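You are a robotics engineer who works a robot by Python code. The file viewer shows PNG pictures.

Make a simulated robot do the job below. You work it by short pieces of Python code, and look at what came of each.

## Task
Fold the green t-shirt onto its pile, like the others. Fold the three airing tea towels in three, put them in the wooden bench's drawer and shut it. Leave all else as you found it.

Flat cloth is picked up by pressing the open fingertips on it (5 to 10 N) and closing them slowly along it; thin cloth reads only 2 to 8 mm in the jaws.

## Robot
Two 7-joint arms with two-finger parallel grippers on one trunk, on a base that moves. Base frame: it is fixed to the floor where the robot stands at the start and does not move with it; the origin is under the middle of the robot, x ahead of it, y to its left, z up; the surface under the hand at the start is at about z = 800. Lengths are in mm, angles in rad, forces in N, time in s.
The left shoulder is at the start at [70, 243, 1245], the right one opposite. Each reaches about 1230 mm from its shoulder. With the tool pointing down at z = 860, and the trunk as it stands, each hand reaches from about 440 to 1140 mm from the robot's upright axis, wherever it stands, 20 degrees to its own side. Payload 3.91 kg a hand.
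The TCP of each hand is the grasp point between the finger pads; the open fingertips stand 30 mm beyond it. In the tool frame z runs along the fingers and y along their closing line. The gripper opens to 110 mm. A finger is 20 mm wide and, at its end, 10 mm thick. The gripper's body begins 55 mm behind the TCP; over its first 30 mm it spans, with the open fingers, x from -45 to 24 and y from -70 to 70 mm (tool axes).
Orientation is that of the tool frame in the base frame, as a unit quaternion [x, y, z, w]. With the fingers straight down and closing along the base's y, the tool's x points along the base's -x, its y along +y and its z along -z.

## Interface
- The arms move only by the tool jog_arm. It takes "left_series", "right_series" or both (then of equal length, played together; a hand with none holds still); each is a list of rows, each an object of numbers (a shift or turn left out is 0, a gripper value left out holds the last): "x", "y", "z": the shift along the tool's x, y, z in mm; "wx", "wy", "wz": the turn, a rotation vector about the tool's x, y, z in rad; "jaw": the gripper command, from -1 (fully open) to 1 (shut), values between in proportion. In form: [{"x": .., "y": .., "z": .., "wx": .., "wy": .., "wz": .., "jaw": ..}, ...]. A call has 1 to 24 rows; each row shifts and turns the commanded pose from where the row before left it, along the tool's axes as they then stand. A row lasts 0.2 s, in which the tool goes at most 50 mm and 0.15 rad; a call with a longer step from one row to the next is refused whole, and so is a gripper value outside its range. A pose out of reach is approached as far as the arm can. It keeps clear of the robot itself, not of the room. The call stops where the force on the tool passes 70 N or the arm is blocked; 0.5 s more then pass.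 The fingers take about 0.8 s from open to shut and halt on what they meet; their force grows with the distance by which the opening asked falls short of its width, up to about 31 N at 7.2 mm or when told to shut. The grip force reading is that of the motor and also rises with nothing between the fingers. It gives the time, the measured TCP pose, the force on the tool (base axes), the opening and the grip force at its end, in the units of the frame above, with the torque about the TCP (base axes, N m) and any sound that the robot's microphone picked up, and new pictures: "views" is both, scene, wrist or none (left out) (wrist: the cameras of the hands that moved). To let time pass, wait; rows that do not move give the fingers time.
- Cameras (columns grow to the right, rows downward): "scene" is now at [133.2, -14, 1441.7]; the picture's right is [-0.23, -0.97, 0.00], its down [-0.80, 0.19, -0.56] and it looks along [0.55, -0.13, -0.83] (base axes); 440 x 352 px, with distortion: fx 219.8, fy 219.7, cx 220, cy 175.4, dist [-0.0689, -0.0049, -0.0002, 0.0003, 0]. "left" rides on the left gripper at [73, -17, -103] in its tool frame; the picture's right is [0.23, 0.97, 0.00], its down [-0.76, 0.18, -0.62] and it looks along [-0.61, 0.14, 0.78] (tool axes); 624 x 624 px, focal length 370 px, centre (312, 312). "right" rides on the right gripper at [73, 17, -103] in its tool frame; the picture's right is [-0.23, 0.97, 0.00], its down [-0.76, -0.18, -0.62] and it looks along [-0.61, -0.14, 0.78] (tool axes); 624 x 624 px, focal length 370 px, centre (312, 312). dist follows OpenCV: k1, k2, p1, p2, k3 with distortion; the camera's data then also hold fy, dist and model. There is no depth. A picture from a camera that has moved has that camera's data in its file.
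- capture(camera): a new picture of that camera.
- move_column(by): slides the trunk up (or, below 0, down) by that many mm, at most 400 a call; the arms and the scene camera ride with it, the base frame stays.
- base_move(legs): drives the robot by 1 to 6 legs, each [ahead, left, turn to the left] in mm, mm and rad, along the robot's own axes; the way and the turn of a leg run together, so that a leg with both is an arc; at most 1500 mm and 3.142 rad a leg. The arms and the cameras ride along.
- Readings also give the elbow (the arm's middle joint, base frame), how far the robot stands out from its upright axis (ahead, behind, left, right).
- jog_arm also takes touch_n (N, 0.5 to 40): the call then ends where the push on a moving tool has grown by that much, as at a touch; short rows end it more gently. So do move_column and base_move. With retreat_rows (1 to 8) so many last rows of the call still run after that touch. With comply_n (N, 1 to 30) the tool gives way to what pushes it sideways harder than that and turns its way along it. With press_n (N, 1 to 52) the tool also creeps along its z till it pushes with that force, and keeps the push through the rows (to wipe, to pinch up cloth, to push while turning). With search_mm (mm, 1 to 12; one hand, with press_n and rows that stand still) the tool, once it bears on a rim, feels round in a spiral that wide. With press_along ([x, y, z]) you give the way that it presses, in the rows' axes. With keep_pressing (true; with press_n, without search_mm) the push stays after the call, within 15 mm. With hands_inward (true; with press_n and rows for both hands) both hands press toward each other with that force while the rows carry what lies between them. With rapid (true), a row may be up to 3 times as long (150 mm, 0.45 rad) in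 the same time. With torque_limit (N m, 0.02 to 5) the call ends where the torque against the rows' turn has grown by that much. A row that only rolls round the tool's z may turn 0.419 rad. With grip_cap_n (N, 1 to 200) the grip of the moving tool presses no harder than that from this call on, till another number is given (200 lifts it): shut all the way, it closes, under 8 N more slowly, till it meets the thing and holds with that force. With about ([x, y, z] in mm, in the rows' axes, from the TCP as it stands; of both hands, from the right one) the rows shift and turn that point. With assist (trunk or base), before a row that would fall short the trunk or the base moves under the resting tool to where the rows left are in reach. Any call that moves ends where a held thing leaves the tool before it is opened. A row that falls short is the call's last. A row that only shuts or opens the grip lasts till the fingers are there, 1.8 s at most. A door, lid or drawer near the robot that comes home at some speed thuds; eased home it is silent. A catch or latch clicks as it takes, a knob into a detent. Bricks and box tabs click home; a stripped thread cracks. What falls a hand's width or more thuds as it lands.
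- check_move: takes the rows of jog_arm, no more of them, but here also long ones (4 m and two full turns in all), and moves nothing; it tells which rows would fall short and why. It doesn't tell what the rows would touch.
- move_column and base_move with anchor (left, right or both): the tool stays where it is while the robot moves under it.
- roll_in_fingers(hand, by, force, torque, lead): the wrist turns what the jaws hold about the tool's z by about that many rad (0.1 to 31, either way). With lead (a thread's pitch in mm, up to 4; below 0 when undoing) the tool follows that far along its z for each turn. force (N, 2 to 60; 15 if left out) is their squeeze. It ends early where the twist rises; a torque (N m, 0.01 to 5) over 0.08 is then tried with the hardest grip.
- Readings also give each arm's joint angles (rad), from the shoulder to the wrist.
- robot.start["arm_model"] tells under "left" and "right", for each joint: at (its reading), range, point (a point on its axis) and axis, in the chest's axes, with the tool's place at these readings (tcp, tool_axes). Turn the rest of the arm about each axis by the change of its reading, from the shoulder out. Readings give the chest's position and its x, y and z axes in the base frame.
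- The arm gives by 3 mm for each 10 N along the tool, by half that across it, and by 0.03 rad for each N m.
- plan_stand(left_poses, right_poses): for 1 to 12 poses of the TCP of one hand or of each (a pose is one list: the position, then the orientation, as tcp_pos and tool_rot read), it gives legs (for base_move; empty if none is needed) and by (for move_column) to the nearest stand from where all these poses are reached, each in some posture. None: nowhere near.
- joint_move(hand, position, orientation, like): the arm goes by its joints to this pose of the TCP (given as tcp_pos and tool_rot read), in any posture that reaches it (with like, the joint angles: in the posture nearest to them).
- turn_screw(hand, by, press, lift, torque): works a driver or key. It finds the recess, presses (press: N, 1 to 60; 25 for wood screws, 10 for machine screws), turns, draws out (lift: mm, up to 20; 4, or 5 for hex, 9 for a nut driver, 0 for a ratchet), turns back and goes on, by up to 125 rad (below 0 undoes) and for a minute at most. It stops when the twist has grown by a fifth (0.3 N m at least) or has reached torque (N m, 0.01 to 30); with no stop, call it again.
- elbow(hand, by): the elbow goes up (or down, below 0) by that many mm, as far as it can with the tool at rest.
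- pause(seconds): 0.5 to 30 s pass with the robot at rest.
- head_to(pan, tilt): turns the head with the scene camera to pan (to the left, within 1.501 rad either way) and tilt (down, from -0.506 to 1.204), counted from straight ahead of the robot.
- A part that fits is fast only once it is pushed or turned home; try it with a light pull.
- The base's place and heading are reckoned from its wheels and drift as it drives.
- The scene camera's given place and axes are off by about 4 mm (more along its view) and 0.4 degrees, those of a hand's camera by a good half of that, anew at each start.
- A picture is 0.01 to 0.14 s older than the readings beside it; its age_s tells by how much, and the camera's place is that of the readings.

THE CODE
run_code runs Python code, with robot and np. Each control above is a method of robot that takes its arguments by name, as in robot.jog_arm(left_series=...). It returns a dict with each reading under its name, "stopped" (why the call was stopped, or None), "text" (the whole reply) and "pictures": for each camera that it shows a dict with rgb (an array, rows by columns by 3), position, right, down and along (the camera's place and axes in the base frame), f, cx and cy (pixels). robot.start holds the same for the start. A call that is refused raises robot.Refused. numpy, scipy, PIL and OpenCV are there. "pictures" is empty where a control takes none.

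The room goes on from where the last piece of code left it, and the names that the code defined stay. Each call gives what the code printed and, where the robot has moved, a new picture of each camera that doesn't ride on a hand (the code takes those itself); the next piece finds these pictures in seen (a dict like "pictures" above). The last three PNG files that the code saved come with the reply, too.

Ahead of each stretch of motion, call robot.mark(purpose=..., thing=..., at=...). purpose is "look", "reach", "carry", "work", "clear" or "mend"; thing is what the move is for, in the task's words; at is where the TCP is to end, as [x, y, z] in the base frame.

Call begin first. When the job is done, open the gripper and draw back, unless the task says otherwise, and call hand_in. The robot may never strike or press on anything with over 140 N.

Request:
begin()

```text
The code runs in /workdir/runs/start0.
t: 0.0
left_tcp_pos: [600.5, 223.7, 842.7]
left_tool_rot: [0.0, 1.0, -0.001, -0.001]
left_force: [0.0, 0.0, 0.0]
left_torque: [0.0, 0.0, 0.0]
left_opening: 110.1
left_gripper_force: 0.0
left_joint angles: [0.749, 0.899, -1.037, 2.15, 1.08, -1.695, 1.082]
left_elbow: [330.0, 646.0, 993.0]
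right_tcp_pos: [724.2, -511.3, 880.6]
right_tool_rot: [0.0, 1.0, -0.001, 0.0]
right_force: [0.0, 0.0, 0.0]
right_torque: [0.0, 0.0, 0.0]
right_opening: 110.1
right_gripper_force: 0.1
right_joint angles: [0.77, -0.258, 0.867, 1.763, -0.799, -2.019, -1.03]
right_elbow: [456.0, -131.0, 882.0]
trunk travel left (down, up): [-690.0, 250.0]
robot x, y, heading: [0.5, 1.5, -0.002]
stands out: [790.0, 270.0, 740.0, 580.0]
chest position: [10.9, 2.3, 1244.7]
chest axes: [[1.0, 0.0001, -0.0088], [-0.0001, 1.0, -0.0018], [0.0088, 0.0018, 1.0]]
head pan, tilt: [-0.232, 0.963]
at 0 s; pictures: scene
```

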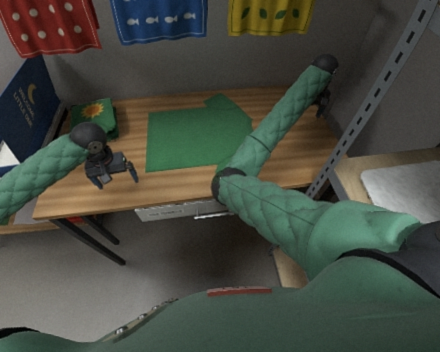

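```python
from PIL import Image
import cv2, json
def save(p, name, scale=1):
    im = Image.fromarray(p['rgb'])
    if scale!=1: im = im.resize((int(im.width*scale), int(im.height*scale)), Image.LANCZOS)
    im.save(name)
print(robot.start.keys())
for k,v in robot.start.items():
    if k not in('pictures',): print(k, v)
r = robot.capture(camera='scene'); print(r.keys()); 
p=r['pictures']['scene']; print({k:v for k,v in p.items() if k!='rgb'})
save(p,'s0.png',3)
r = robot.capture(camera='left'); p=r['pictures']['left']; print({k:v for k,v in p.items() if k!='rgb'}); save(p,'l0.png',1.5)
r = robot.capture(camera='right'); p=r['pictures']['right']; print({k:v for k,v in p.items() if k!='rgb'}); save(p,'r0.png',1.5)
```

```text
dict_keys(['stopped', 'text', 't', 'left_tcp_pos', 'left_tool_rot', 'left_force', 'left_torque', 'left_opening', 'left_gripper_force', 'left_joint angles', 'left_elbow', 'right_tcp_pos', 'right_tool_rot', 'right_force', 'right_torque', 'right_opening', 'right_gripper_force', 'right_joint angles', 'right_elbow', 'trunk travel left (down, up)', 'robot x, y, heading', 'stands out', 'chest position', 'chest axes', 'head pan, tilt', 'pictures', 'arm_model'])
stopped None
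text t: 0.0
left_tcp_pos: [600.5, 223.7, 842.7]
left_tool_rot: [0.0, 1.0, -0.001, -0.001]
left_force: [0.0, 0.0, 0.0]
left_torque: [0.0, 0.0, 0.0]
left_opening: 110.1
left_gripper_force: 0.0
left_joint angles: [0.749, 0.899, -1.037, 2.15, 1.08, -1.695, 1.082]
left_elbow: [330.0, 646.0, 993.0]
right_tcp_pos: [724.2, -511.3, 880.6]
right_tool_rot: [0.0, 1.0, -0.001, 0.0]
right_force: [0.0, 0.0, 0.0]
right_torque: [0.0, 0.0, 0.0]
right_opening: 110.1
right_gripper_force: 0.1
right_joint angles: [0.77, -0.258, 0.867, 1.763, -0.799, -2.019, -1.03]
right_elbow: [456.0, -131.0, 882.0]
trunk travel left (down, up): [-690.0, 250.0]
robot x, y, heading: [0.5, 1.5, -0.002]
stands out: [790.0, 270.0, 740.0, 580.0]
chest position: [10.9, 2.3, 1244.7]
chest axes: [[1.0, 0.0001, -0.0088], [-0.0001, 1.0, -0.0018], [0.0088, 0.0018, 1.0]]
head pan, tilt: [-0.232, 0.963]
t 0.0
left_tcp_pos [600.5, 223.7, 842.7]
left_tool_rot [0.0, 1.0, -0.001, -0.001]
left_force [0.0, 0.0, 0.0]
left_torque [0.0, 0.0, 0.0]
left_opening 110.1
left_gripper_force 0.0
left_joint angles [0.749, 0.899, -1.037, 2.15, 1.08, -1.695, 1.082]
left_elbow [330.0, 646.0, 993.0]
right_tcp_pos [724.2, -511.3, 880.6]
right_tool_rot [0.0, 1.0, -0.001, 0.0]
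right_force [0.0, 0.0, 0.0]
right_torque [0.0, 0.0, 0.0]
right_opening 110.1
right_gripper_force 0.1
right_joint angles [0.77, -0.258, 0.867, 1.763, -0.799, -2.019, -1.03]
right_elbow [456.0, -131.0, 882.0]
trunk travel left (down, up) [-690.0, 250.0]
robot x, y, heading [0.5, 1.5, -0.002]
stands out [790.0, 270.0, 740.0, 580.0]
chest position [10.9, 2.3, 1244.7]
chest axes [[1.0, 0.0001, -0.0088], [-0.0001, 1.0, -0.0018], [0.0088, 0.0018, 1.0]]
head pan, tilt [-0.232, 0.963]
arm_model {'left': {'at': [0.74787, 0.89937, -1.0362, 2.14955, 1.07966, -1.69437, 1.08176], 'range': [[-1.15192, 2.96706], [-0.40143, 2.56563], [-2.56563, 2.56563], [0.03491, 2.51327], [-2.86234, 2.86234], [-2.00713, 2.00713], [-3.00197, 3.00197]], 'point': [[59.1, 153.6, 1.6], [59.1, 240.2, 1.7], [128.4, 367.4, -71.4], [320.9, 644.2, -247.4], [425.2, 517.7, -243.7], [582.6, 220.1, -200.1], [583.5, 220.2, -255.1]], 'axis': [[0.0, -1.0, -0.0018], [0.7271, -0.0013, 0.6865], [-0.4271, -0.7838, 0.4509], [-0.3518, -0.3153, -0.8814], [-0.4638, 0.8766, -0.1285], [-0.8829, -0.4693, -0.0149], [-0.0157, -0.0022, 0.9999]], 'slides': [False, False, False, False, False, False, False], 'tcp': [585.6, 220.5, -390.0], 'tool_axes': [[-0.9999, 0.0005, -0.0157], [0.0004, 1.0, 0.0023], [0.0157, 0.0022, -0.9999]]}, 'right': {'at': [0.77004, -0.25883, 0.86778, 1.76313, -0.79901, -2.01917, -1.02974], 'range': [[-1.15192, 2.96706], [-0.40143, 2.56563], [-2.56563, 2.56563], [0.03491, 2.51327], [-2.86234, 2.86234], [-2.00713, 2.00713], [-3.00197, 3.00197]], 'point': [[59.1, -158.2, 1.0], [59.1, -244.8, 0.8], [169.2, -203.1, -110.7], [448.5, -133.1, -359.4], [550.4, -252.5, -312.0], [705.3, -515.1, -162.8], [706.3, -515.0, -217.8]], 'axis': [[0.0, -1.0, -0.0018], [-0.7118, 0.0013, -0.7024], [0.679, 0.2573, -0.6876], [-0.4267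, -0.6238, -0.6548], [0.4565, -0.7736, 0.4395], [-0.8571, -0.5149, -0.016], [0.0171, 0.0024, -0.9999]], 'slides': [False, False, False, False, False, False, False], 'tcp': [708.6, -514.7, -352.8], 'tool_axes': [[-0.9999, 0.0002, -0.0171], [0.0002, 1.0, 0.0024], [0.0171, 0.0024, -0.9999]]}}
dict_keys(['stopped', 'text', 'taken', 'pictures'])
{'position': array([ 133.2,  -14. , 1441.7]), 'right': array([-0.2294, -0.9733,  0.0038]), 'down': array([-0.8047,  0.1874, -0.5634]), 'along': array([ 0.5476, -0.1323, -0.8262]), 'f': 219.8, 'cx': 220.0, 'cy': 175.4, 'fy': 219.7, 'dist': array([-0.0689, -0.0049, -0.0002,  0.0003,  0.    ]), 'model': 'radial', 'age_s': 0.016}
{'position': array([527.7, 206.2, 945.3]), 'right': array([-2.264e-01,  9.740e-01, -5.000e-04]), 'down': array([0.7632, 0.1777, 0.6211]), 'along': array([ 0.6051,  0.1403, -0.7837]), 'f': 370.1, 'cx': 312.0, 'cy': 312.0, 'age_s': 0.033}
{'position': array([ 650.9, -493.8,  983.9]), 'right': array([ 0.2279,  0.9737, -0.0011]), 'down': array([ 0.7621, -0.1777,  0.6226]), 'along': array([ 0.6061, -0.1427, -0.7825]), 'f': 370.1, 'cx': 312.0, 'cy': 312.0, 'age_s': 0.025}
at 0 s; pictures: s0.png, l0.png, r0.png
```

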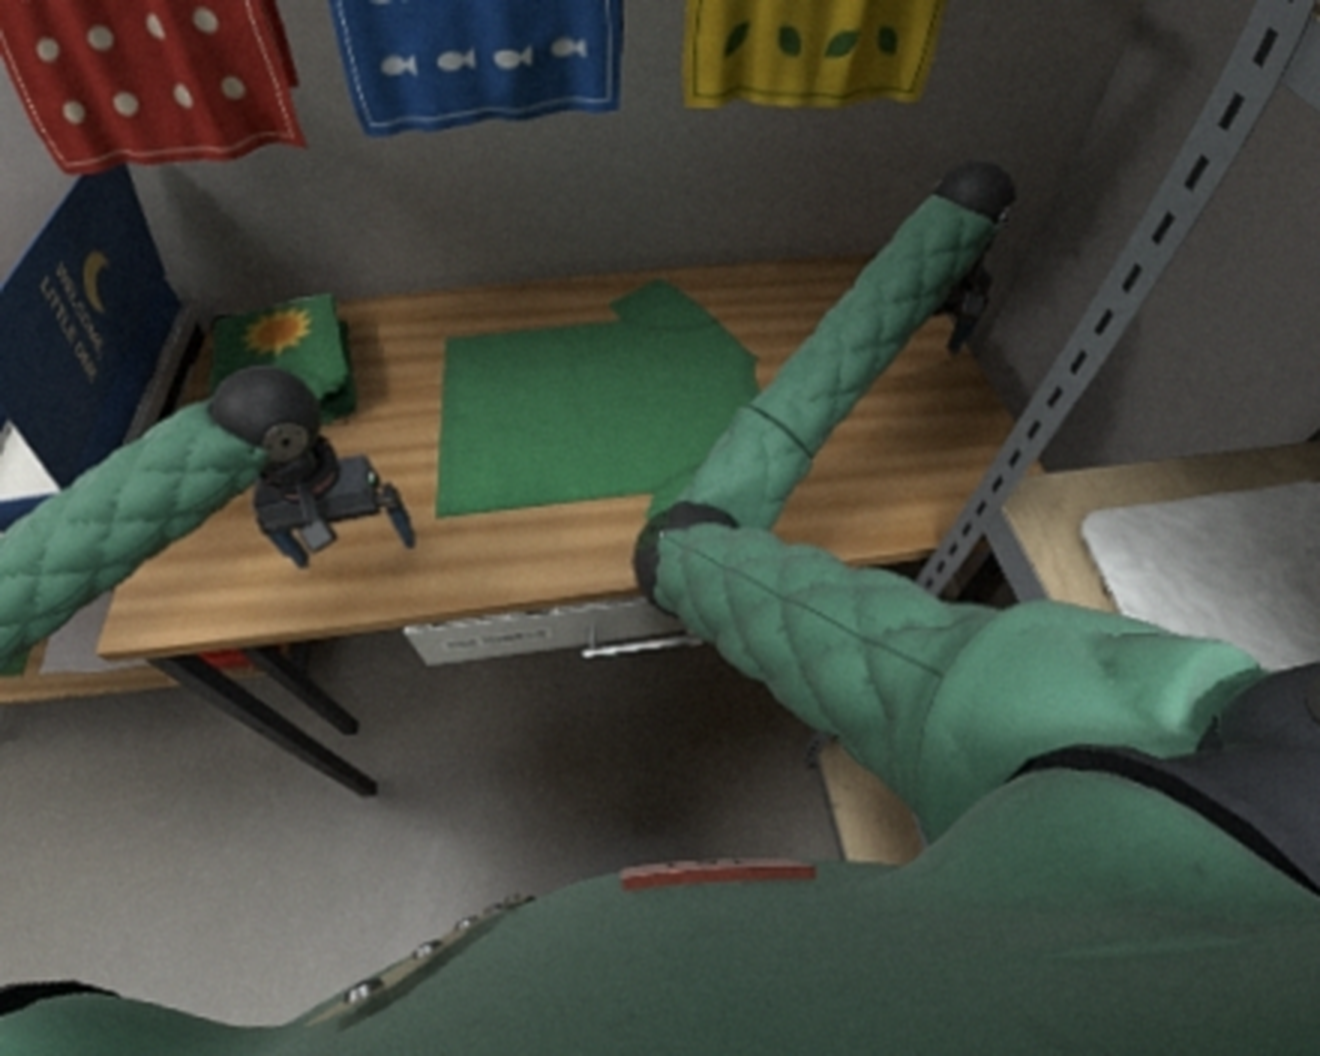

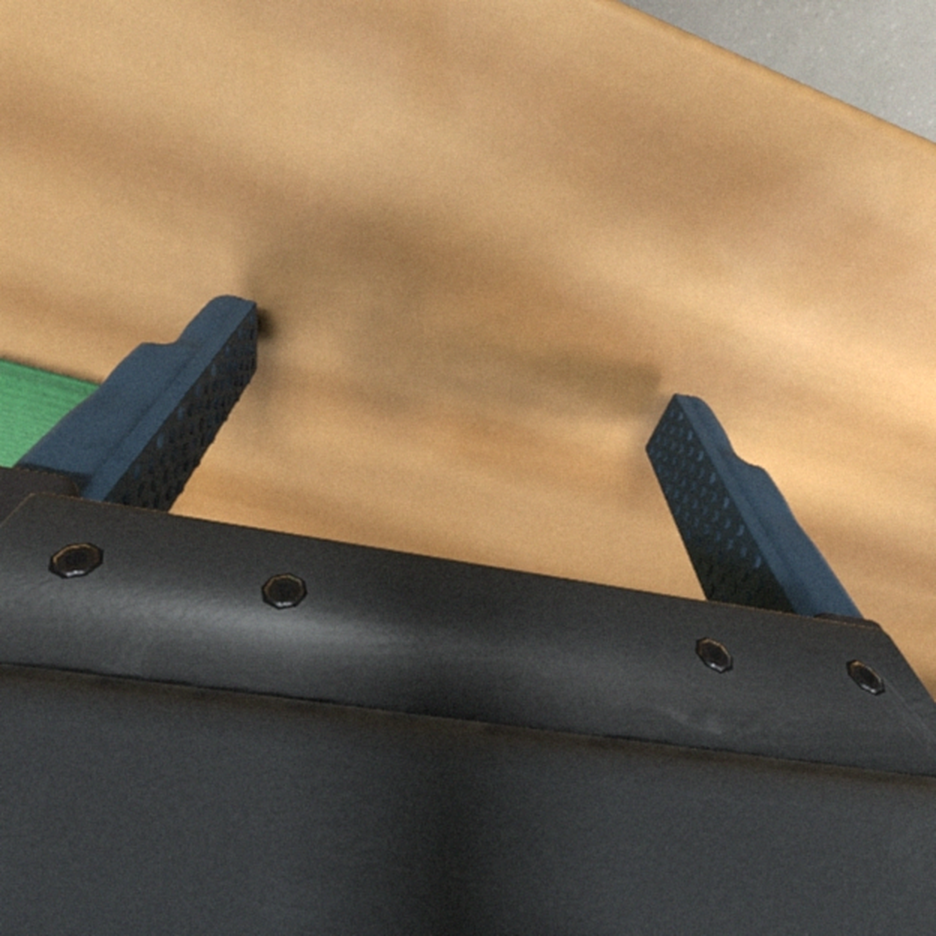

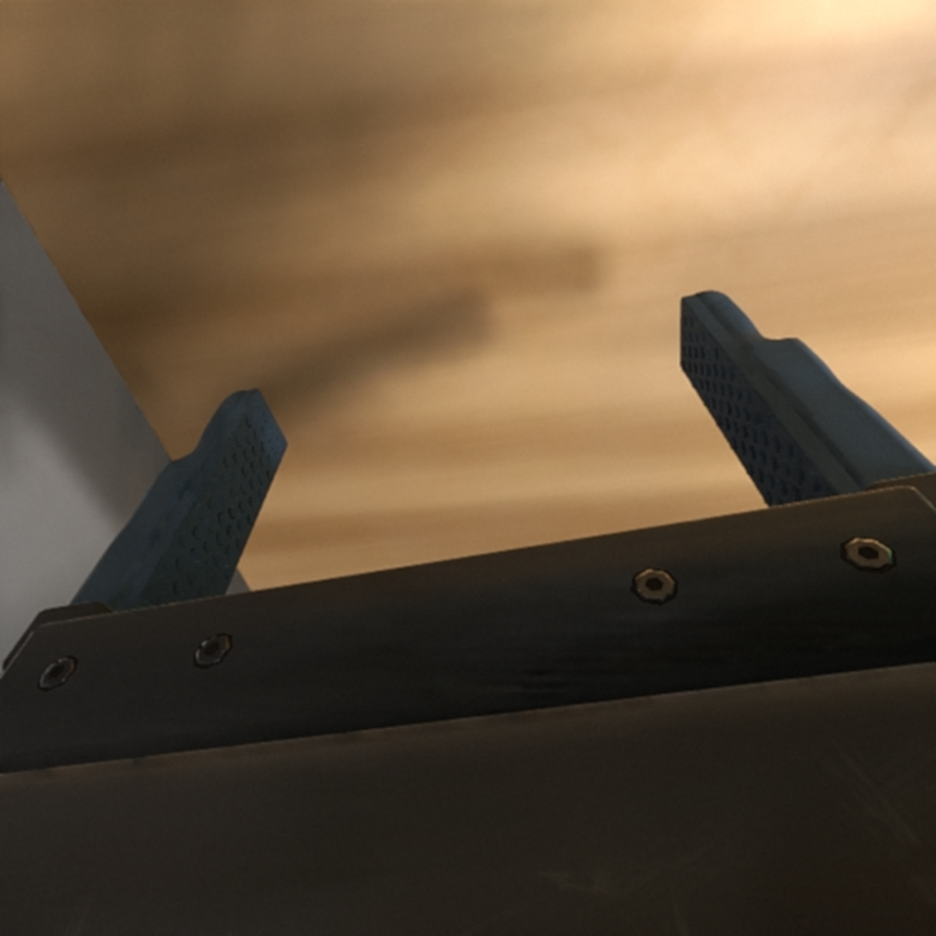

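```python
from scipy.spatial.transform import Rotation as R
def ray(p,u,v):
    K=np.array([[p['f'],0,p['cx']],[0,p.get('fy',p['f']),p['cy']],[0,0,1]])
    d=p.get('dist',None)
    if d is not None:
        xy=cv2.undistortPointsIter(np.array([[[u,v]]],float),K,np.array(d,float),None,None,(cv2.TERM_CRITERIA_COUNT|cv2.TERM_CRITERIA_EPS,50,1e-9))[0,0]
    else:
        xy=np.array([(u-p['cx'])/p['f'],(v-p['cy'])/p['f']])
    r=xy[0]*np.array(p['right'])+xy[1]*np.array(p['down'])+np.array(p['along'])
    return np.array(p['position']), r/np.linalg.norm(r)
def onz(p,u,v,z=800):
    o,d=ray(p,u,v); t=(z-o[2])/d[2]; return o+t*d
def onx(p,u,v,x):
    o,d=ray(p,u,v); t=(x-o[0])/d[0]; return o+t*d
def ony(p,u,v,y):
    o,d=ray(p,u,v); t=(y-o[1])/d[1]; return o+t*d
def proj(p,P):
    P=np.atleast_2d(np.array(P,float))-np.array(p['position'])
    x=P@np.array(p['right']); y=P@np.array(p['down']); z=P@np.array(p['along'])
    x=x/z; y=y/z
    d=p.get('dist',None)
    if d is not None:
        r2=x*x+y*y; k=1+d[0]*r2+d[1]*r2*r2+d[4]*r2**3
        x,y=x*k+2*d[2]*x*y+d[3]*(r2+2*x*x), y*k+d[2]*(r2+2*y*y)+2*d[3]*x*y
    return np.stack([p['cx']+p['f']*x,p['cy']+p.get('fy',p['f'])*y],-1)
def tri(obs):
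    A=np.zeros((3,3));b=np.zeros(3)
    for p,u,v in obs:
        o,d=ray(p,u,v); M=np.eye(3)-np.outer(d,d); A+=M; b+=M@o
    X=np.linalg.solve(A,b)
    return X,[np.round(proj(p,X)[0]-[u,v],1) for p,u,v in obs]
def avg(cam,n=6):
    ps=[robot.capture(camera=cam)['pictures'][cam] for i in range(n)]
    p=dict(ps[-1]); p['rgb']=np.clip(np.mean([q['rgb'].astype(float) for q in ps],0),0,255).astype(np.uint8); return p
def ortho(p,name,x0,x1,y0,y1,z=800,res=1.0,grid=50,gain=1.0):
    xs=np.arange(x1,x0,-res); ys=np.arange(y1,y0,-res)
    X,Y=np.meshgrid(xs,ys,indexing='ij')
    P=np.stack([X.ravel(),Y.ravel(),np.full(X.size,z)],-1)
    uv=proj(p,P).reshape(X.shape+(2,)).astype(np.float32)
    im=cv2.remap(p['rgb'],uv[...,0],uv[...,1],cv2.INTER_CUBIC)
    im=np.clip(im.astype(float)*gain,0,255).astype(np.uint8)
    if grid:
        ov=im.copy()
        for x in np.arange(np.ceil(x0/grid)*grid,x1,grid):
            r_=int(round((x1-x)/res)); cv2.line(ov,(0,r_),(im.shape[1],r_),(255,255,255),1)
        for y in np.arange(np.ceil(y0/grid)*grid,y1,grid):
            c=int(round((y1-y)/res)); cv2.line(ov,(c,0),(c,im.shape[0]),(255,255,255),1)
        im=cv2.addWeighted(ov,0.25,im,0.75,0)
        for x in np.arange(np.ceil(x0/grid)*grid,x1,grid):
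            r_=int(round((x1-x)/res)); cv2.putText(im,str(int(x)),(2,r_-2),cv2.FONT_HERSHEY_SIMPLEX,0.4,(255,255,0),1)
        for y in np.arange(np.ceil(y0/grid)*grid,y1,grid):
            c=int(round((y1-y)/res)); cv2.putText(im,str(int(y)),(c+2,12),cv2.FONT_HERSHEY_SIMPLEX,0.4,(255,255,0),1)
    if name: Image.fromarray(im).save(name)
    return im
def crop(p,name,u0,v0,u1,v1,s=6,gain=1.0,gamma=1.0):
    a=p['rgb'][v0:v1,u0:u1].astype(float)/255*gain
    a=(np.clip(a,0,1)**gamma*255).astype(np.uint8)
    Image.fromarray(a).resize(((u1-u0)*s,(v1-v0)*s),Image.BICUBIC).save(name)
S0=avg('scene',8)
ortho(S0,'o0.png',400,1100,-700,500,res=1.0,gain=1.3)
robot.mark(purpose='look',thing='tea towels',at=[600,224,843])
r=robot.head_to(pan=0.0,tilt=0.35)
S1=avg('scene',8); save(S1,'s1.png',3)
print({k:v for k,v in S1.items() if k!='rgb'})
```

```text
{'position': array([ 157.3,    2.7, 1494.3]), 'right': array([-0.0011, -1.    ,  0.0019]), 'down': array([-0.3517, -0.0013, -0.9361]), 'along': array([ 0.9361, -0.0017, -0.3517]), 'f': 219.8, 'cx': 220.0, 'cy': 175.4, 'fy': 219.7, 'dist': array([-0.0689, -0.0049, -0.0002,  0.0003,  0.    ]), 'model': 'radial', 'age_s': 0.027}
at 1 s; pictures: scene, o0.png, s1.png
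```

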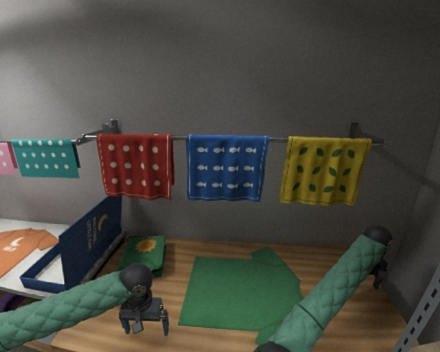

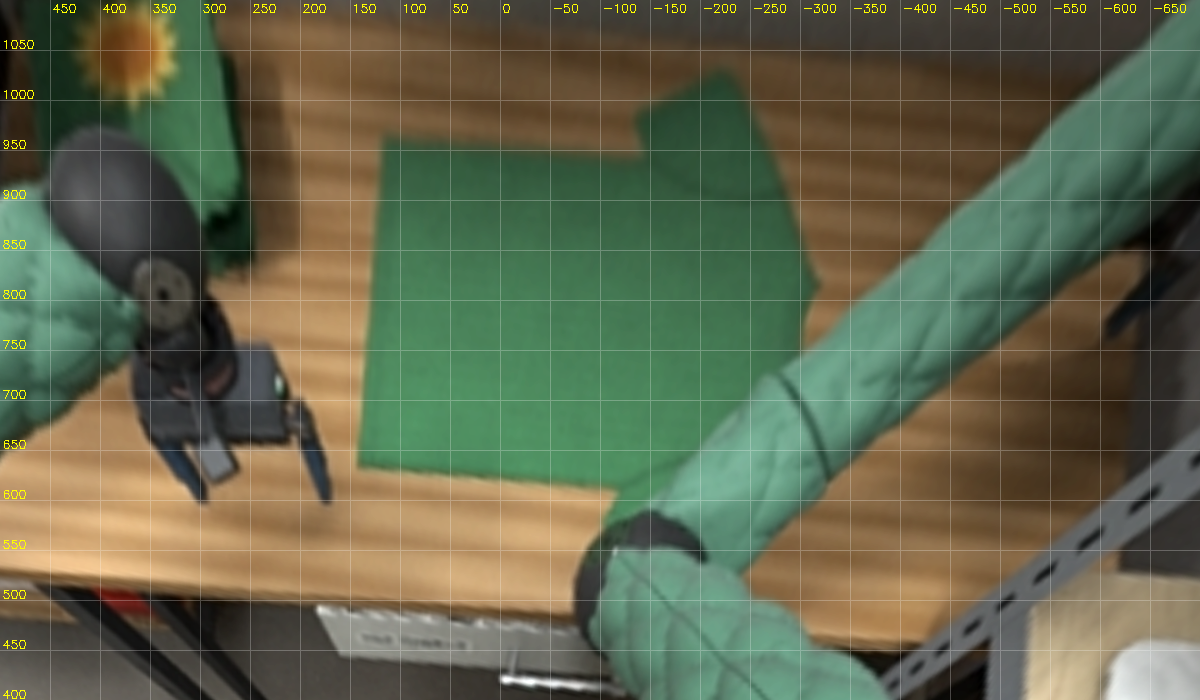

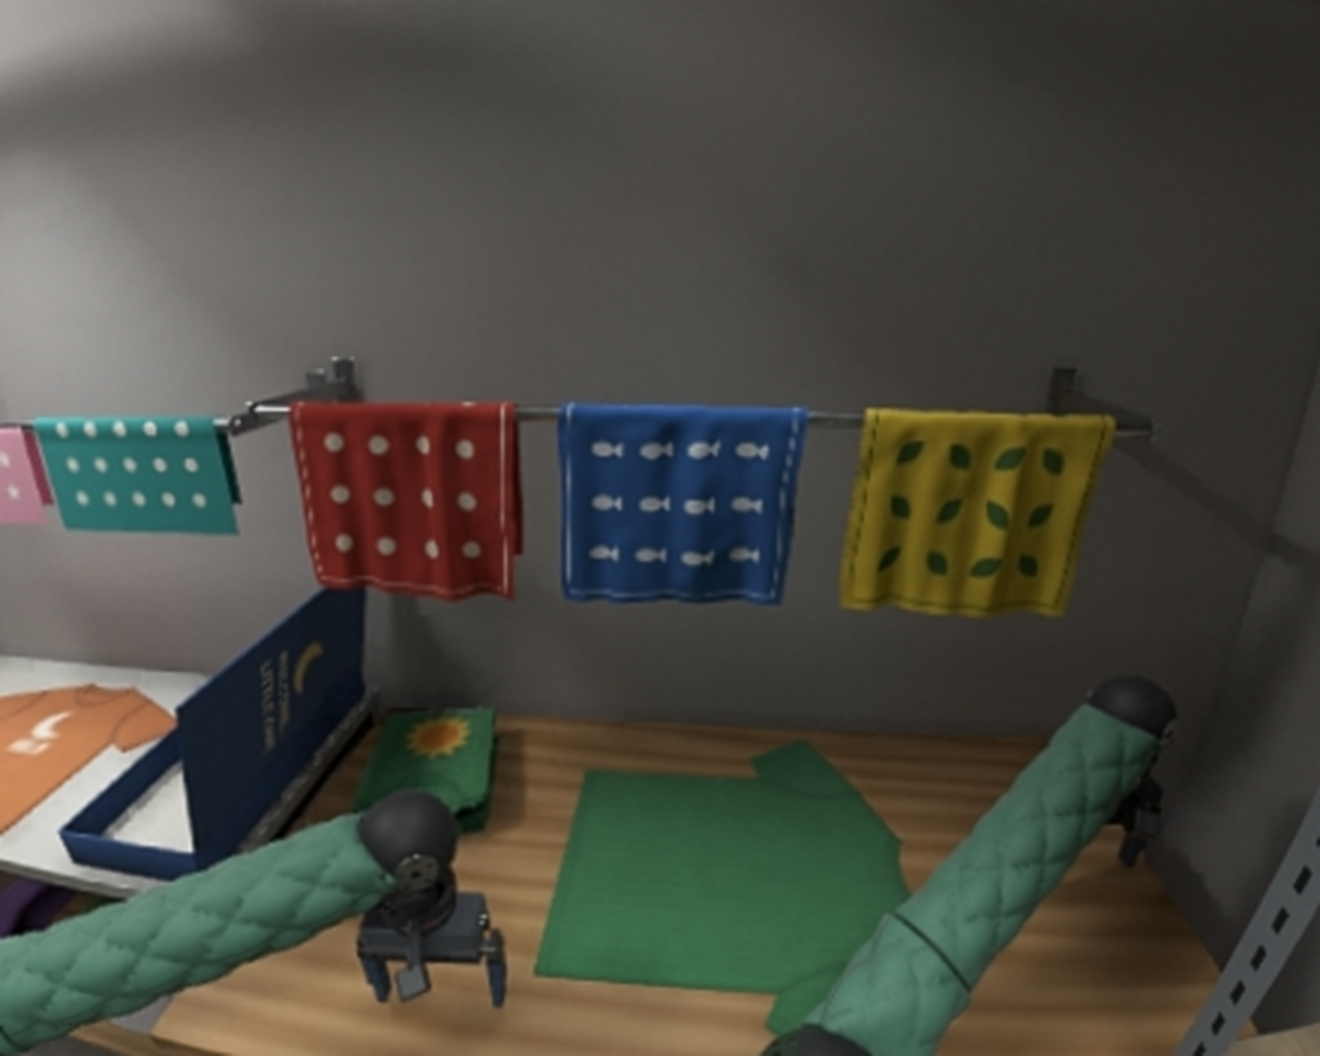

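```python
S1=avg('scene',16)
crop(S1,'c1.png',105,225,185,290,s=12,gain=1.6)
crop(S0,'c0.png',55,85,135,150,s=12,gain=1.6)
ortho(S1,'o1.png',500,1200,-500,600,res=1.0,gain=1.5)
```

```text
at 1 s; pictures: c1.png, c0.png, o1.png
```

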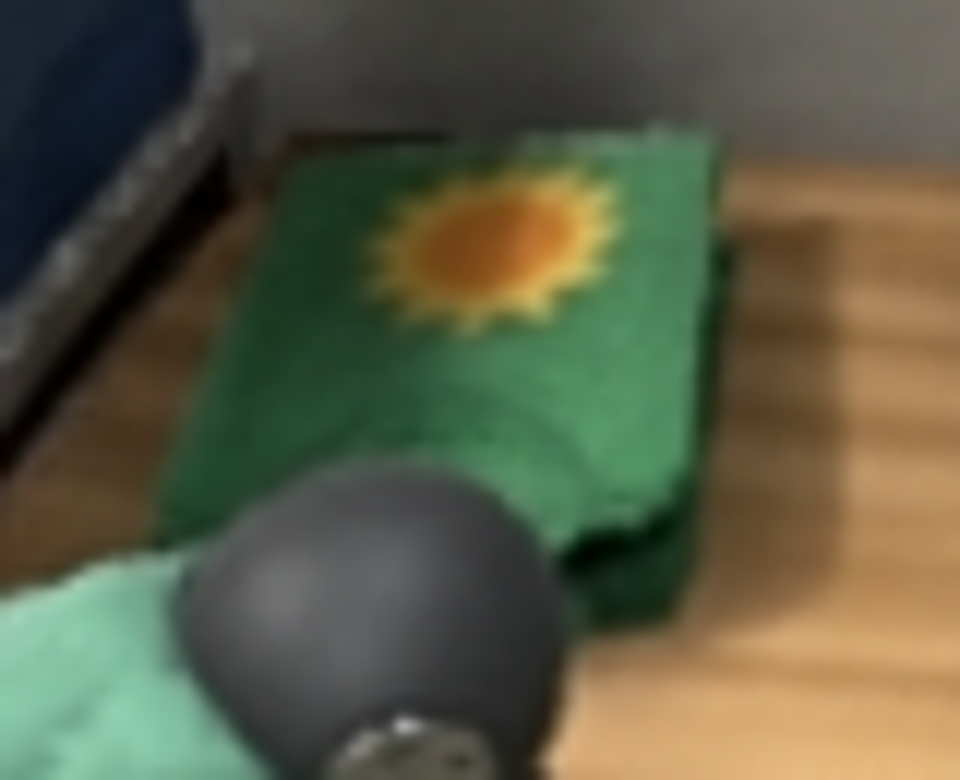

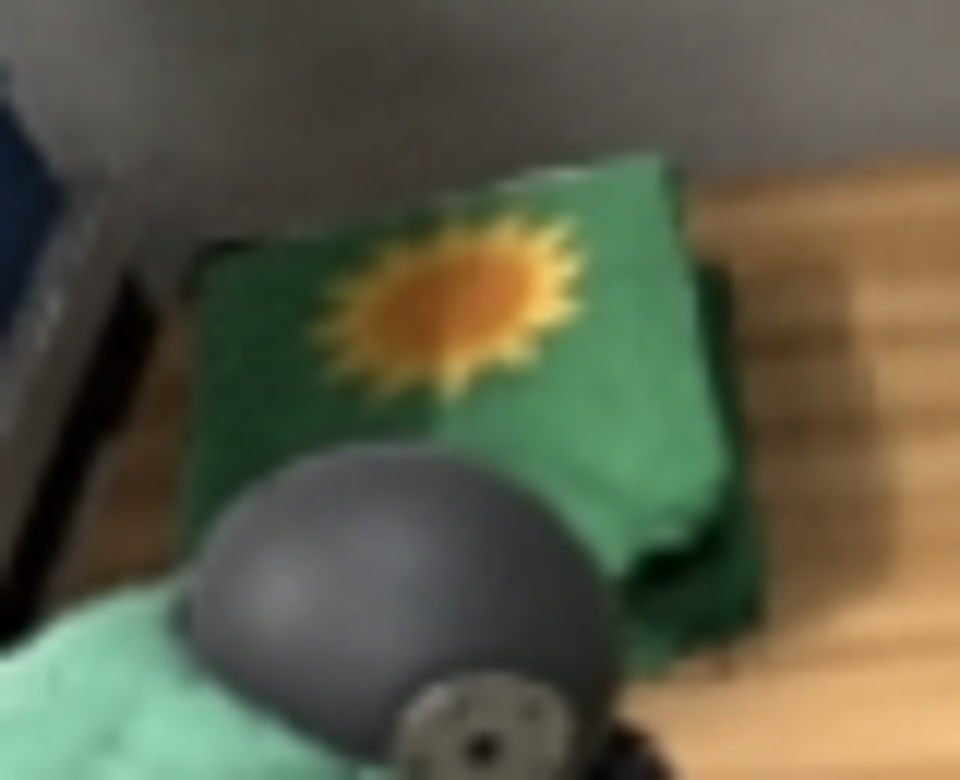

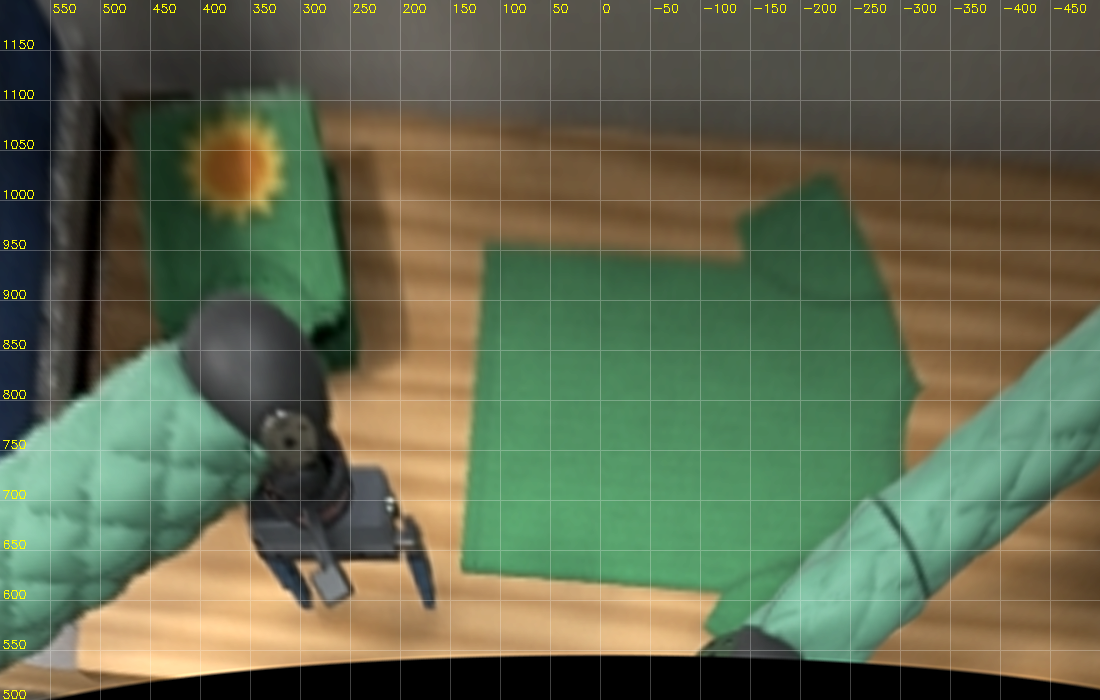

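```python
robot.mark(purpose='look',thing='shelf beside the bench',at=[724,-511,881])
r=robot.head_to(pan=-0.95,tilt=0.6)
S2=avg('scene',8); save(S2,'s2.png',3)
print({k:v for k,v in S2.items() if k!='rgb'})
```

```text
{'position': array([ 115. ,  -69.9, 1471.9]), 'right': array([-0.8121, -0.5834,  0.0082]), 'down': array([-0.3359,  0.456 , -0.8241]), 'along': array([ 0.4771, -0.672 , -0.5664]), 'f': 219.8, 'cx': 220.0, 'cy': 175.4, 'fy': 219.7, 'dist': array([-0.0689, -0.0049, -0.0002,  0.0003,  0.    ]), 'model': 'radial', 'age_s': 0.025}
at 3 s; pictures: scene, s2.png
```

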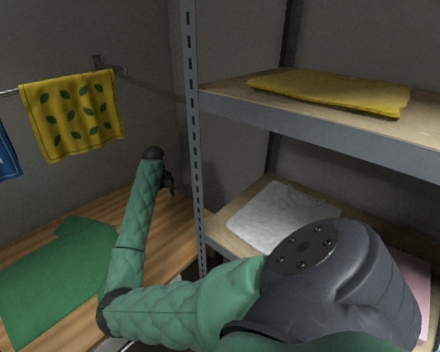

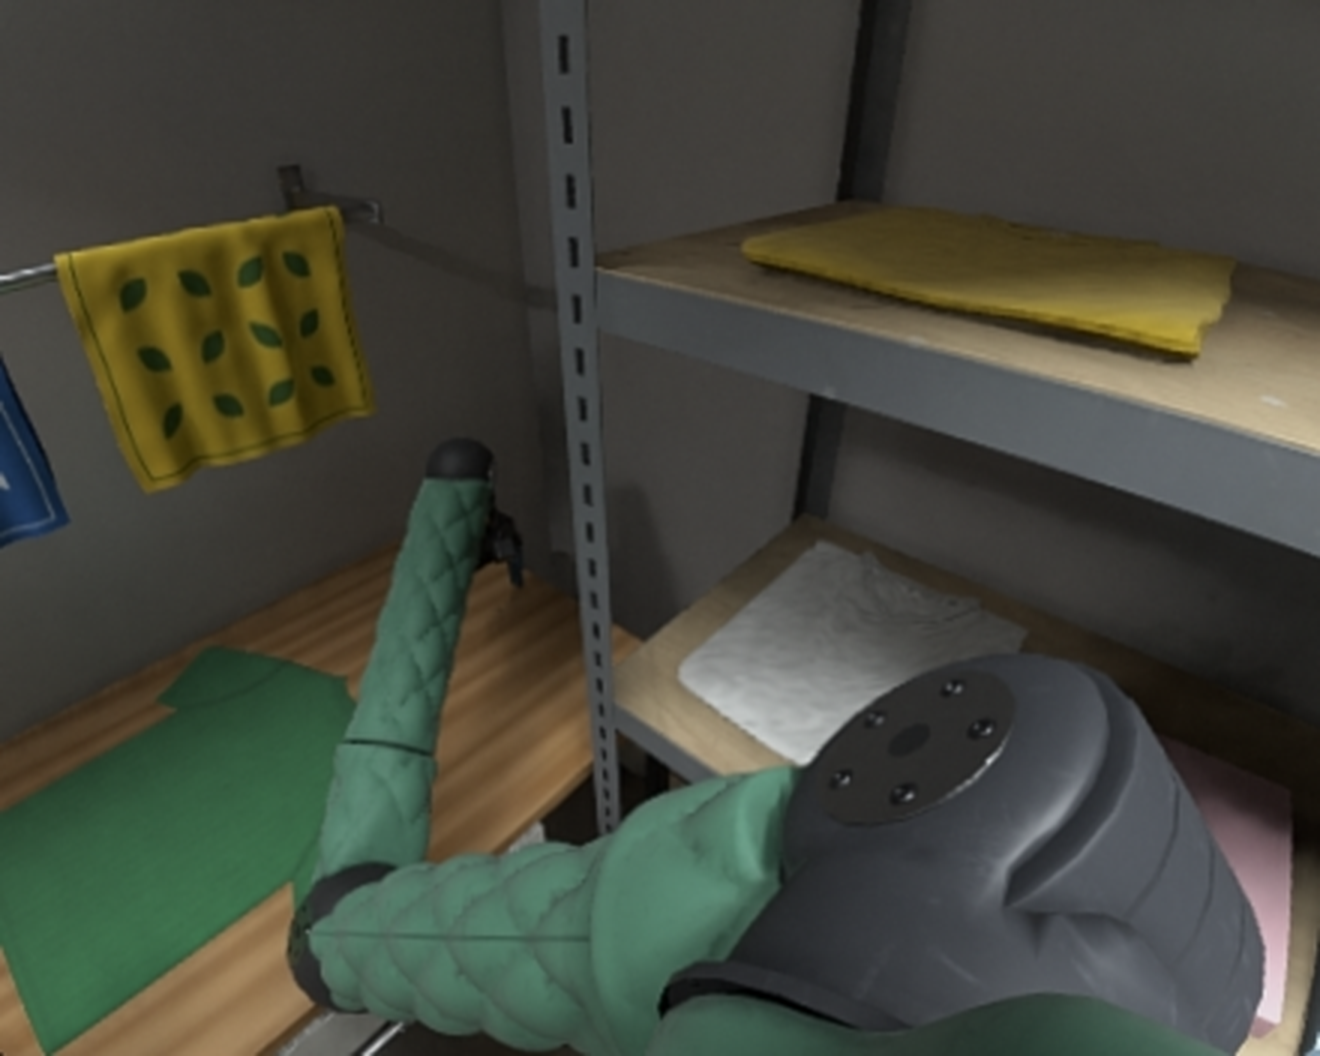

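```python
np.set_printoptions(precision=1,suppress=True)
print('floor foot',onz(S0,815/3,757/3,0))
for p,pts in((S0,[(1265,47),(1127,280),(1030,440),(935,580)]),(S2,[(563,55),(580,360),(595,600),(607,800)]),(S1,[(1300,870),(1220,1020)])):
    for u,v in pts:
        o,d=ray(p,u/3,v/3); print(o[:2],np.degrees(np.arctan2(d[1],d[0])), onx(p,u/3,v/3,380), onx(p,u/3,v/3,420))
print(tri([(S0,990/3,520/3),(S2,615/3,700/3)]))
# towel corners
print('yellow BL',tri([(S0,687/3,107/3),(S1,841/3,607/3),(S2,147/3,492/3)]))
print('yellow BR',tri([(S0,920/3,101/3),(S1,1062/3,614/3),(S2,374/3,412/3)]))
print('blue BR',tri([(S0,618/3,110/3),(S1,781/3,603/3),(S2,68/3,523/3)]))
print('blue BL',tri([(S0,368/3,137/3),(S1,564/3,599/3)]))
print('red BR',tri([(S0,304/3,146/3),(S1,515/3,598/3)]))
print('red BL',tri([(S0,68/3,173/3),(S1,320/3,588/3)]))
print('yel TL',tri([(S2,56/3,256/3),(S1,866/3,409/3)]))
print('yel TR',tri([(S2,338/3,207/3),(S1,1114/3,417/3)]))
print('shirt hem near',tri([(S0,437/3,517/3),(S1,536/3,974/3),(S2,50/3,1050/3)]))
print('sleeve far',tri([(S0,612/3,304/3),(S1,752/3,762/3),(S2,161/3,699/3)]))
ortho(S2,'o2.png',300,1100,-800,200,res=1.0,gain=1.5)
```

```text
floor foot [ 425.1 -432.4    0. ]
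[133.2 -14. ] -53.577788628737466 [ 380.  -348.5 1355.8] [ 420.  -402.7 1341.9]
[133.2 -14. ] -53.366631958811226 [ 380.  -345.9 1227.4] [ 420.  -399.7 1192.7]
[133.2 -14. ] -53.86482971350484 [ 380.  -352.  1088.8] [ 420.  -406.8 1031.6]
[133.2 -14. ] -53.955795496833936 [ 380.  -353.1  882. ] [ 420.  -408.1  791.3]
[115.  -69.9] -47.26056495355283 [ 380.  -356.7 1486.5] [ 420.  -400.  1488.7]
[115.  -69.9] -47.28937426352882 [ 380.  -357.  1328.3] [ 420.  -400.3 1306.6]
[115.  -69.9] -47.30742843316429 [ 380.  -357.2 1135.5] [ 420.  -400.5 1084.7]
[115.  -69.9] -47.10157374427292 [ 380.  -355.1  869.2] [ 420.  -398.1  778.3]
[157.3   2.7] -56.65771565455719 [ 380.  -335.8 1217. ] [ 420.  -396.6 1167.2]
[157.3   2.7] -57.17411145936024 [ 380.  -342.5 1086.4] [ 420.  -404.5 1013.1]
(array([ 443.3, -452.9,  877. ]), [array([ 0. , -2.2]), array([1. , 1.8])])
yellow BL (array([ 814.2, -202.4, 1151.4]), [array([-0.3, -0.5]), array([ 0.2, -0.2]), array([0.4, 0.6])])
yellow BR (array([ 780.6, -440.3, 1155.4]), [array([-0.6, -0.8]), array([0.1, 0.6]), array([ 0.5, -0.1])])
blue BR (array([ 809.8, -132.2, 1157.3]), [array([-0.1, -0.6]), array([-0.2,  0.3]), array([0.5, 0.1])])
blue BL (array([ 858.7,  114.6, 1138.4]), [array([-0.2,  0.1]), array([ 0.2, -0.1])])
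red BR (array([ 845.9,  172.2, 1145.1]), [array([ 0.5, -0.3]), array([-0.4,  0.1])])
red BL (array([ 799.3,  374.3, 1180.1]), [array([-0.4,  0.2]), array([ 0.4, -0.1])])
yel TL (array([ 843.4, -215. , 1369.2]), [array([0. , 0.3]), array([ 0.1, -0.2])])
yel TR (array([ 814.4, -470.4, 1369. ]), [array([ 0. , -0.2]), array([-0.1,  0.1])])
shirt hem near (array([608.9, 129.7, 831.7]), [array([ 0.8, -0.5]), array([-0.1, -0.6]), array([0. , 1.4])])
sleeve far (array([ 912. , -130.7,  851.9]), [array([ 0.2, -0.1]), array([-0. , -0.3]), array([0. , 0.5])])
at 3 s; pictures: o2.png
```

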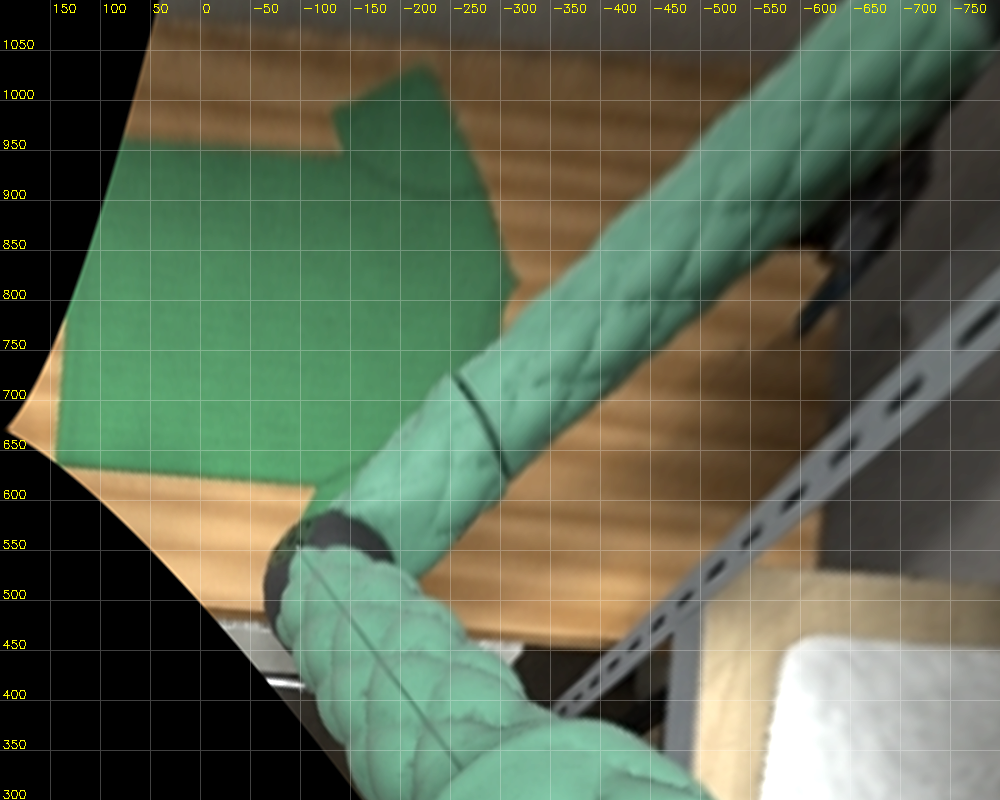

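```python
robot.mark(purpose='look',thing='room left of the bench',at=[600,224,843])
r=robot.head_to(pan=0.85,tilt=0.8)
S3=avg('scene',8); save(S3,'s3.png',3)
print({k:v for k,v in S3.items() if k!='rgb'})
```

```text
{'position': array([ 116.5,   64.1, 1454.5]), 'right': array([ 0.8, -0.7, -0. ]), 'down': array([-0.5, -0.5, -0.7]), 'along': array([ 0.5,  0.5, -0.7]), 'f': 219.8, 'cx': 220.0, 'cy': 175.4, 'fy': 219.7, 'dist': array([-0.1, -0. , -0. ,  0. ,  0. ]), 'model': 'radial', 'age_s': 0.027}
at 5 s; pictures: scene, s3.png
```

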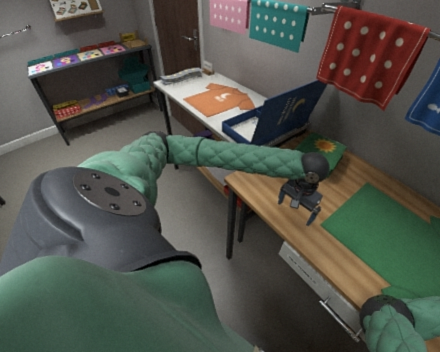

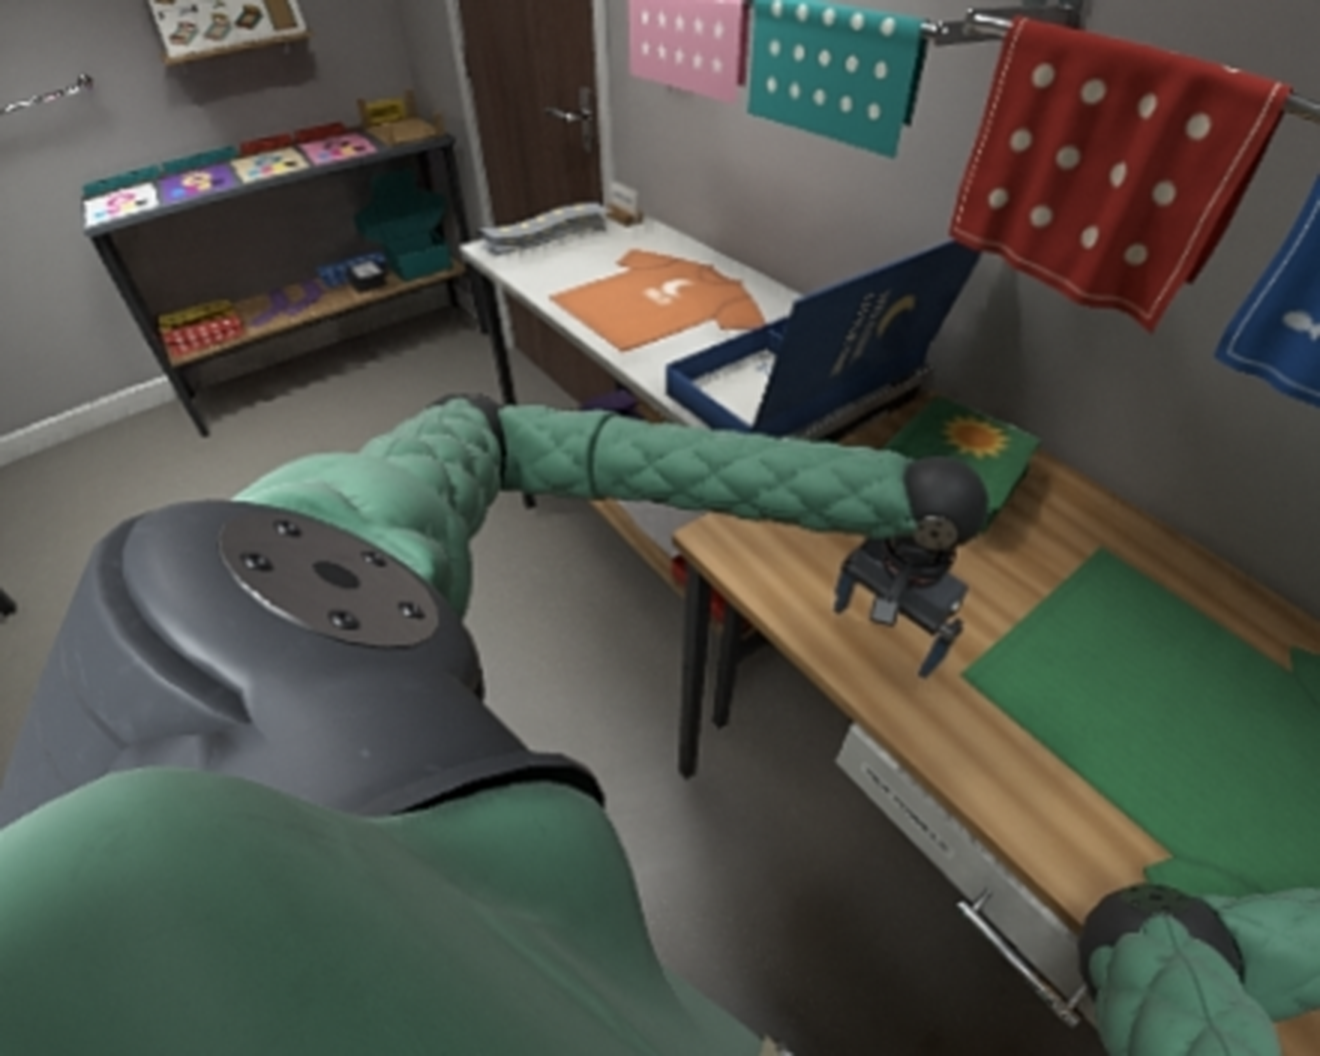

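```python
np.set_printoptions(precision=2,suppress=True)
def T(*o): 
    X,e=tri([(p,u/3,v/3) for p,u,v in o]); return np.round(X), e
print('lid top near',T((S1,177,711),(S3,795,302)))
print('lid bottom near',T((S1,195,868),(S3,755,432)))
print('sun',T((S0,277,331),(S1,437,737),(S3,975,437)))
print('pile far right',T((S0,331,294),(S1,493,709),(S3,1040,439)))
print('red BL',T((S0,68,173),(S1,320,588),(S3,950,238)))
print('red BR',T((S0,304,146),(S1,515,598),(S3,1152,329)))
print('red TL',T((S1,291,403),(S3,1016,17)))
print('red TR',T((S1,515,403),(S3,1290,85)))
print('blue BL',T((S0,368,137),(S1,564,599),(S3,1215,353)))
print('hem near',T((S0,437,517),(S1,536,974),(S2,50,1050),(S3,963,677)))
print('hem far',T((S0,446,338),(S1,586,771),(S3,1101,548)))
print('bench corner',T((S0,99,653),(S3,675,533)), onz(S0,99/3,653/3),onz(S3,675/3,533/3))
print('handle L end',T((S0,584,655),(S3,960,903)))
print('drawer BL',T((S0,427,665),(S3,836,763)))
ortho(S3,'o3.png',300,1200,-300,800,res=1.0,gain=1.3)
crop(S3,'c3.png',270,230,380,350,s=8,gain=1.6)
```

```text
lid top near (array([ 659.,  466., 1115.]), [array([0., 0.]), array([-0., -0.])])
lid bottom near (array([596., 448., 980.]), [array([-0.3, -0.3]), array([0.1, 0.4])])
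sun (array([893., 308., 906.]), [array([0.1, 0.2]), array([0.1, 0.3]), array([ 0.1, -0.5])])
pile far right (array([975., 250., 893.]), [array([-0.1, -0.1]), array([0.2, 0.2]), array([-0.1, -0.2])])
red BL (array([ 838.,  397., 1162.]), [array([-0.1,  1.1]), array([ 0.1, -0.3]), array([ 0.5, -0.5])])
red BR (array([ 840.,  171., 1148.]), [array([ 0.5, -0.3]), array([-0.4,  0.2]), array([-0.1, -0.1])])
red TL (array([ 866.,  407., 1371.]), [array([0.2, 0.3]), array([-0.1, -0.4])])
red TR (array([ 867.,  159., 1370.]), [array([-0.1, -0.2]), array([0. , 0.3])])
blue BL (array([ 840.,  111., 1148.]), [array([-0.5, -0.6]), array([ 0.3, -0.1]), array([-0.4,  0.7])])
hem near (array([602., 127., 840.]), [array([ 1. , -0.3]), array([ 0.1, -0.2]), array([0.1, 1.7]), array([ 0.2, -0.9])])
hem far (array([890., 104., 853.]), [array([0.1, 0.3]), array([0. , 0.2]), array([ 0.2, -0.5])])
bench corner (array([504., 482., 849.]), [array([-0., -0.]), array([-0.,  0.])]) [534.02 523.09 800.  ] [534.98 516.06 800.  ]
handle L end (array([427.,  -2., 781.]), [array([-0. , -0.1]), array([-0.1,  0.1])])
drawer BL (array([462., 170., 760.]), [array([0.1, 0.3]), array([ 0.2, -0.3])])
at 5 s; pictures: o3.png, c3.png
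```

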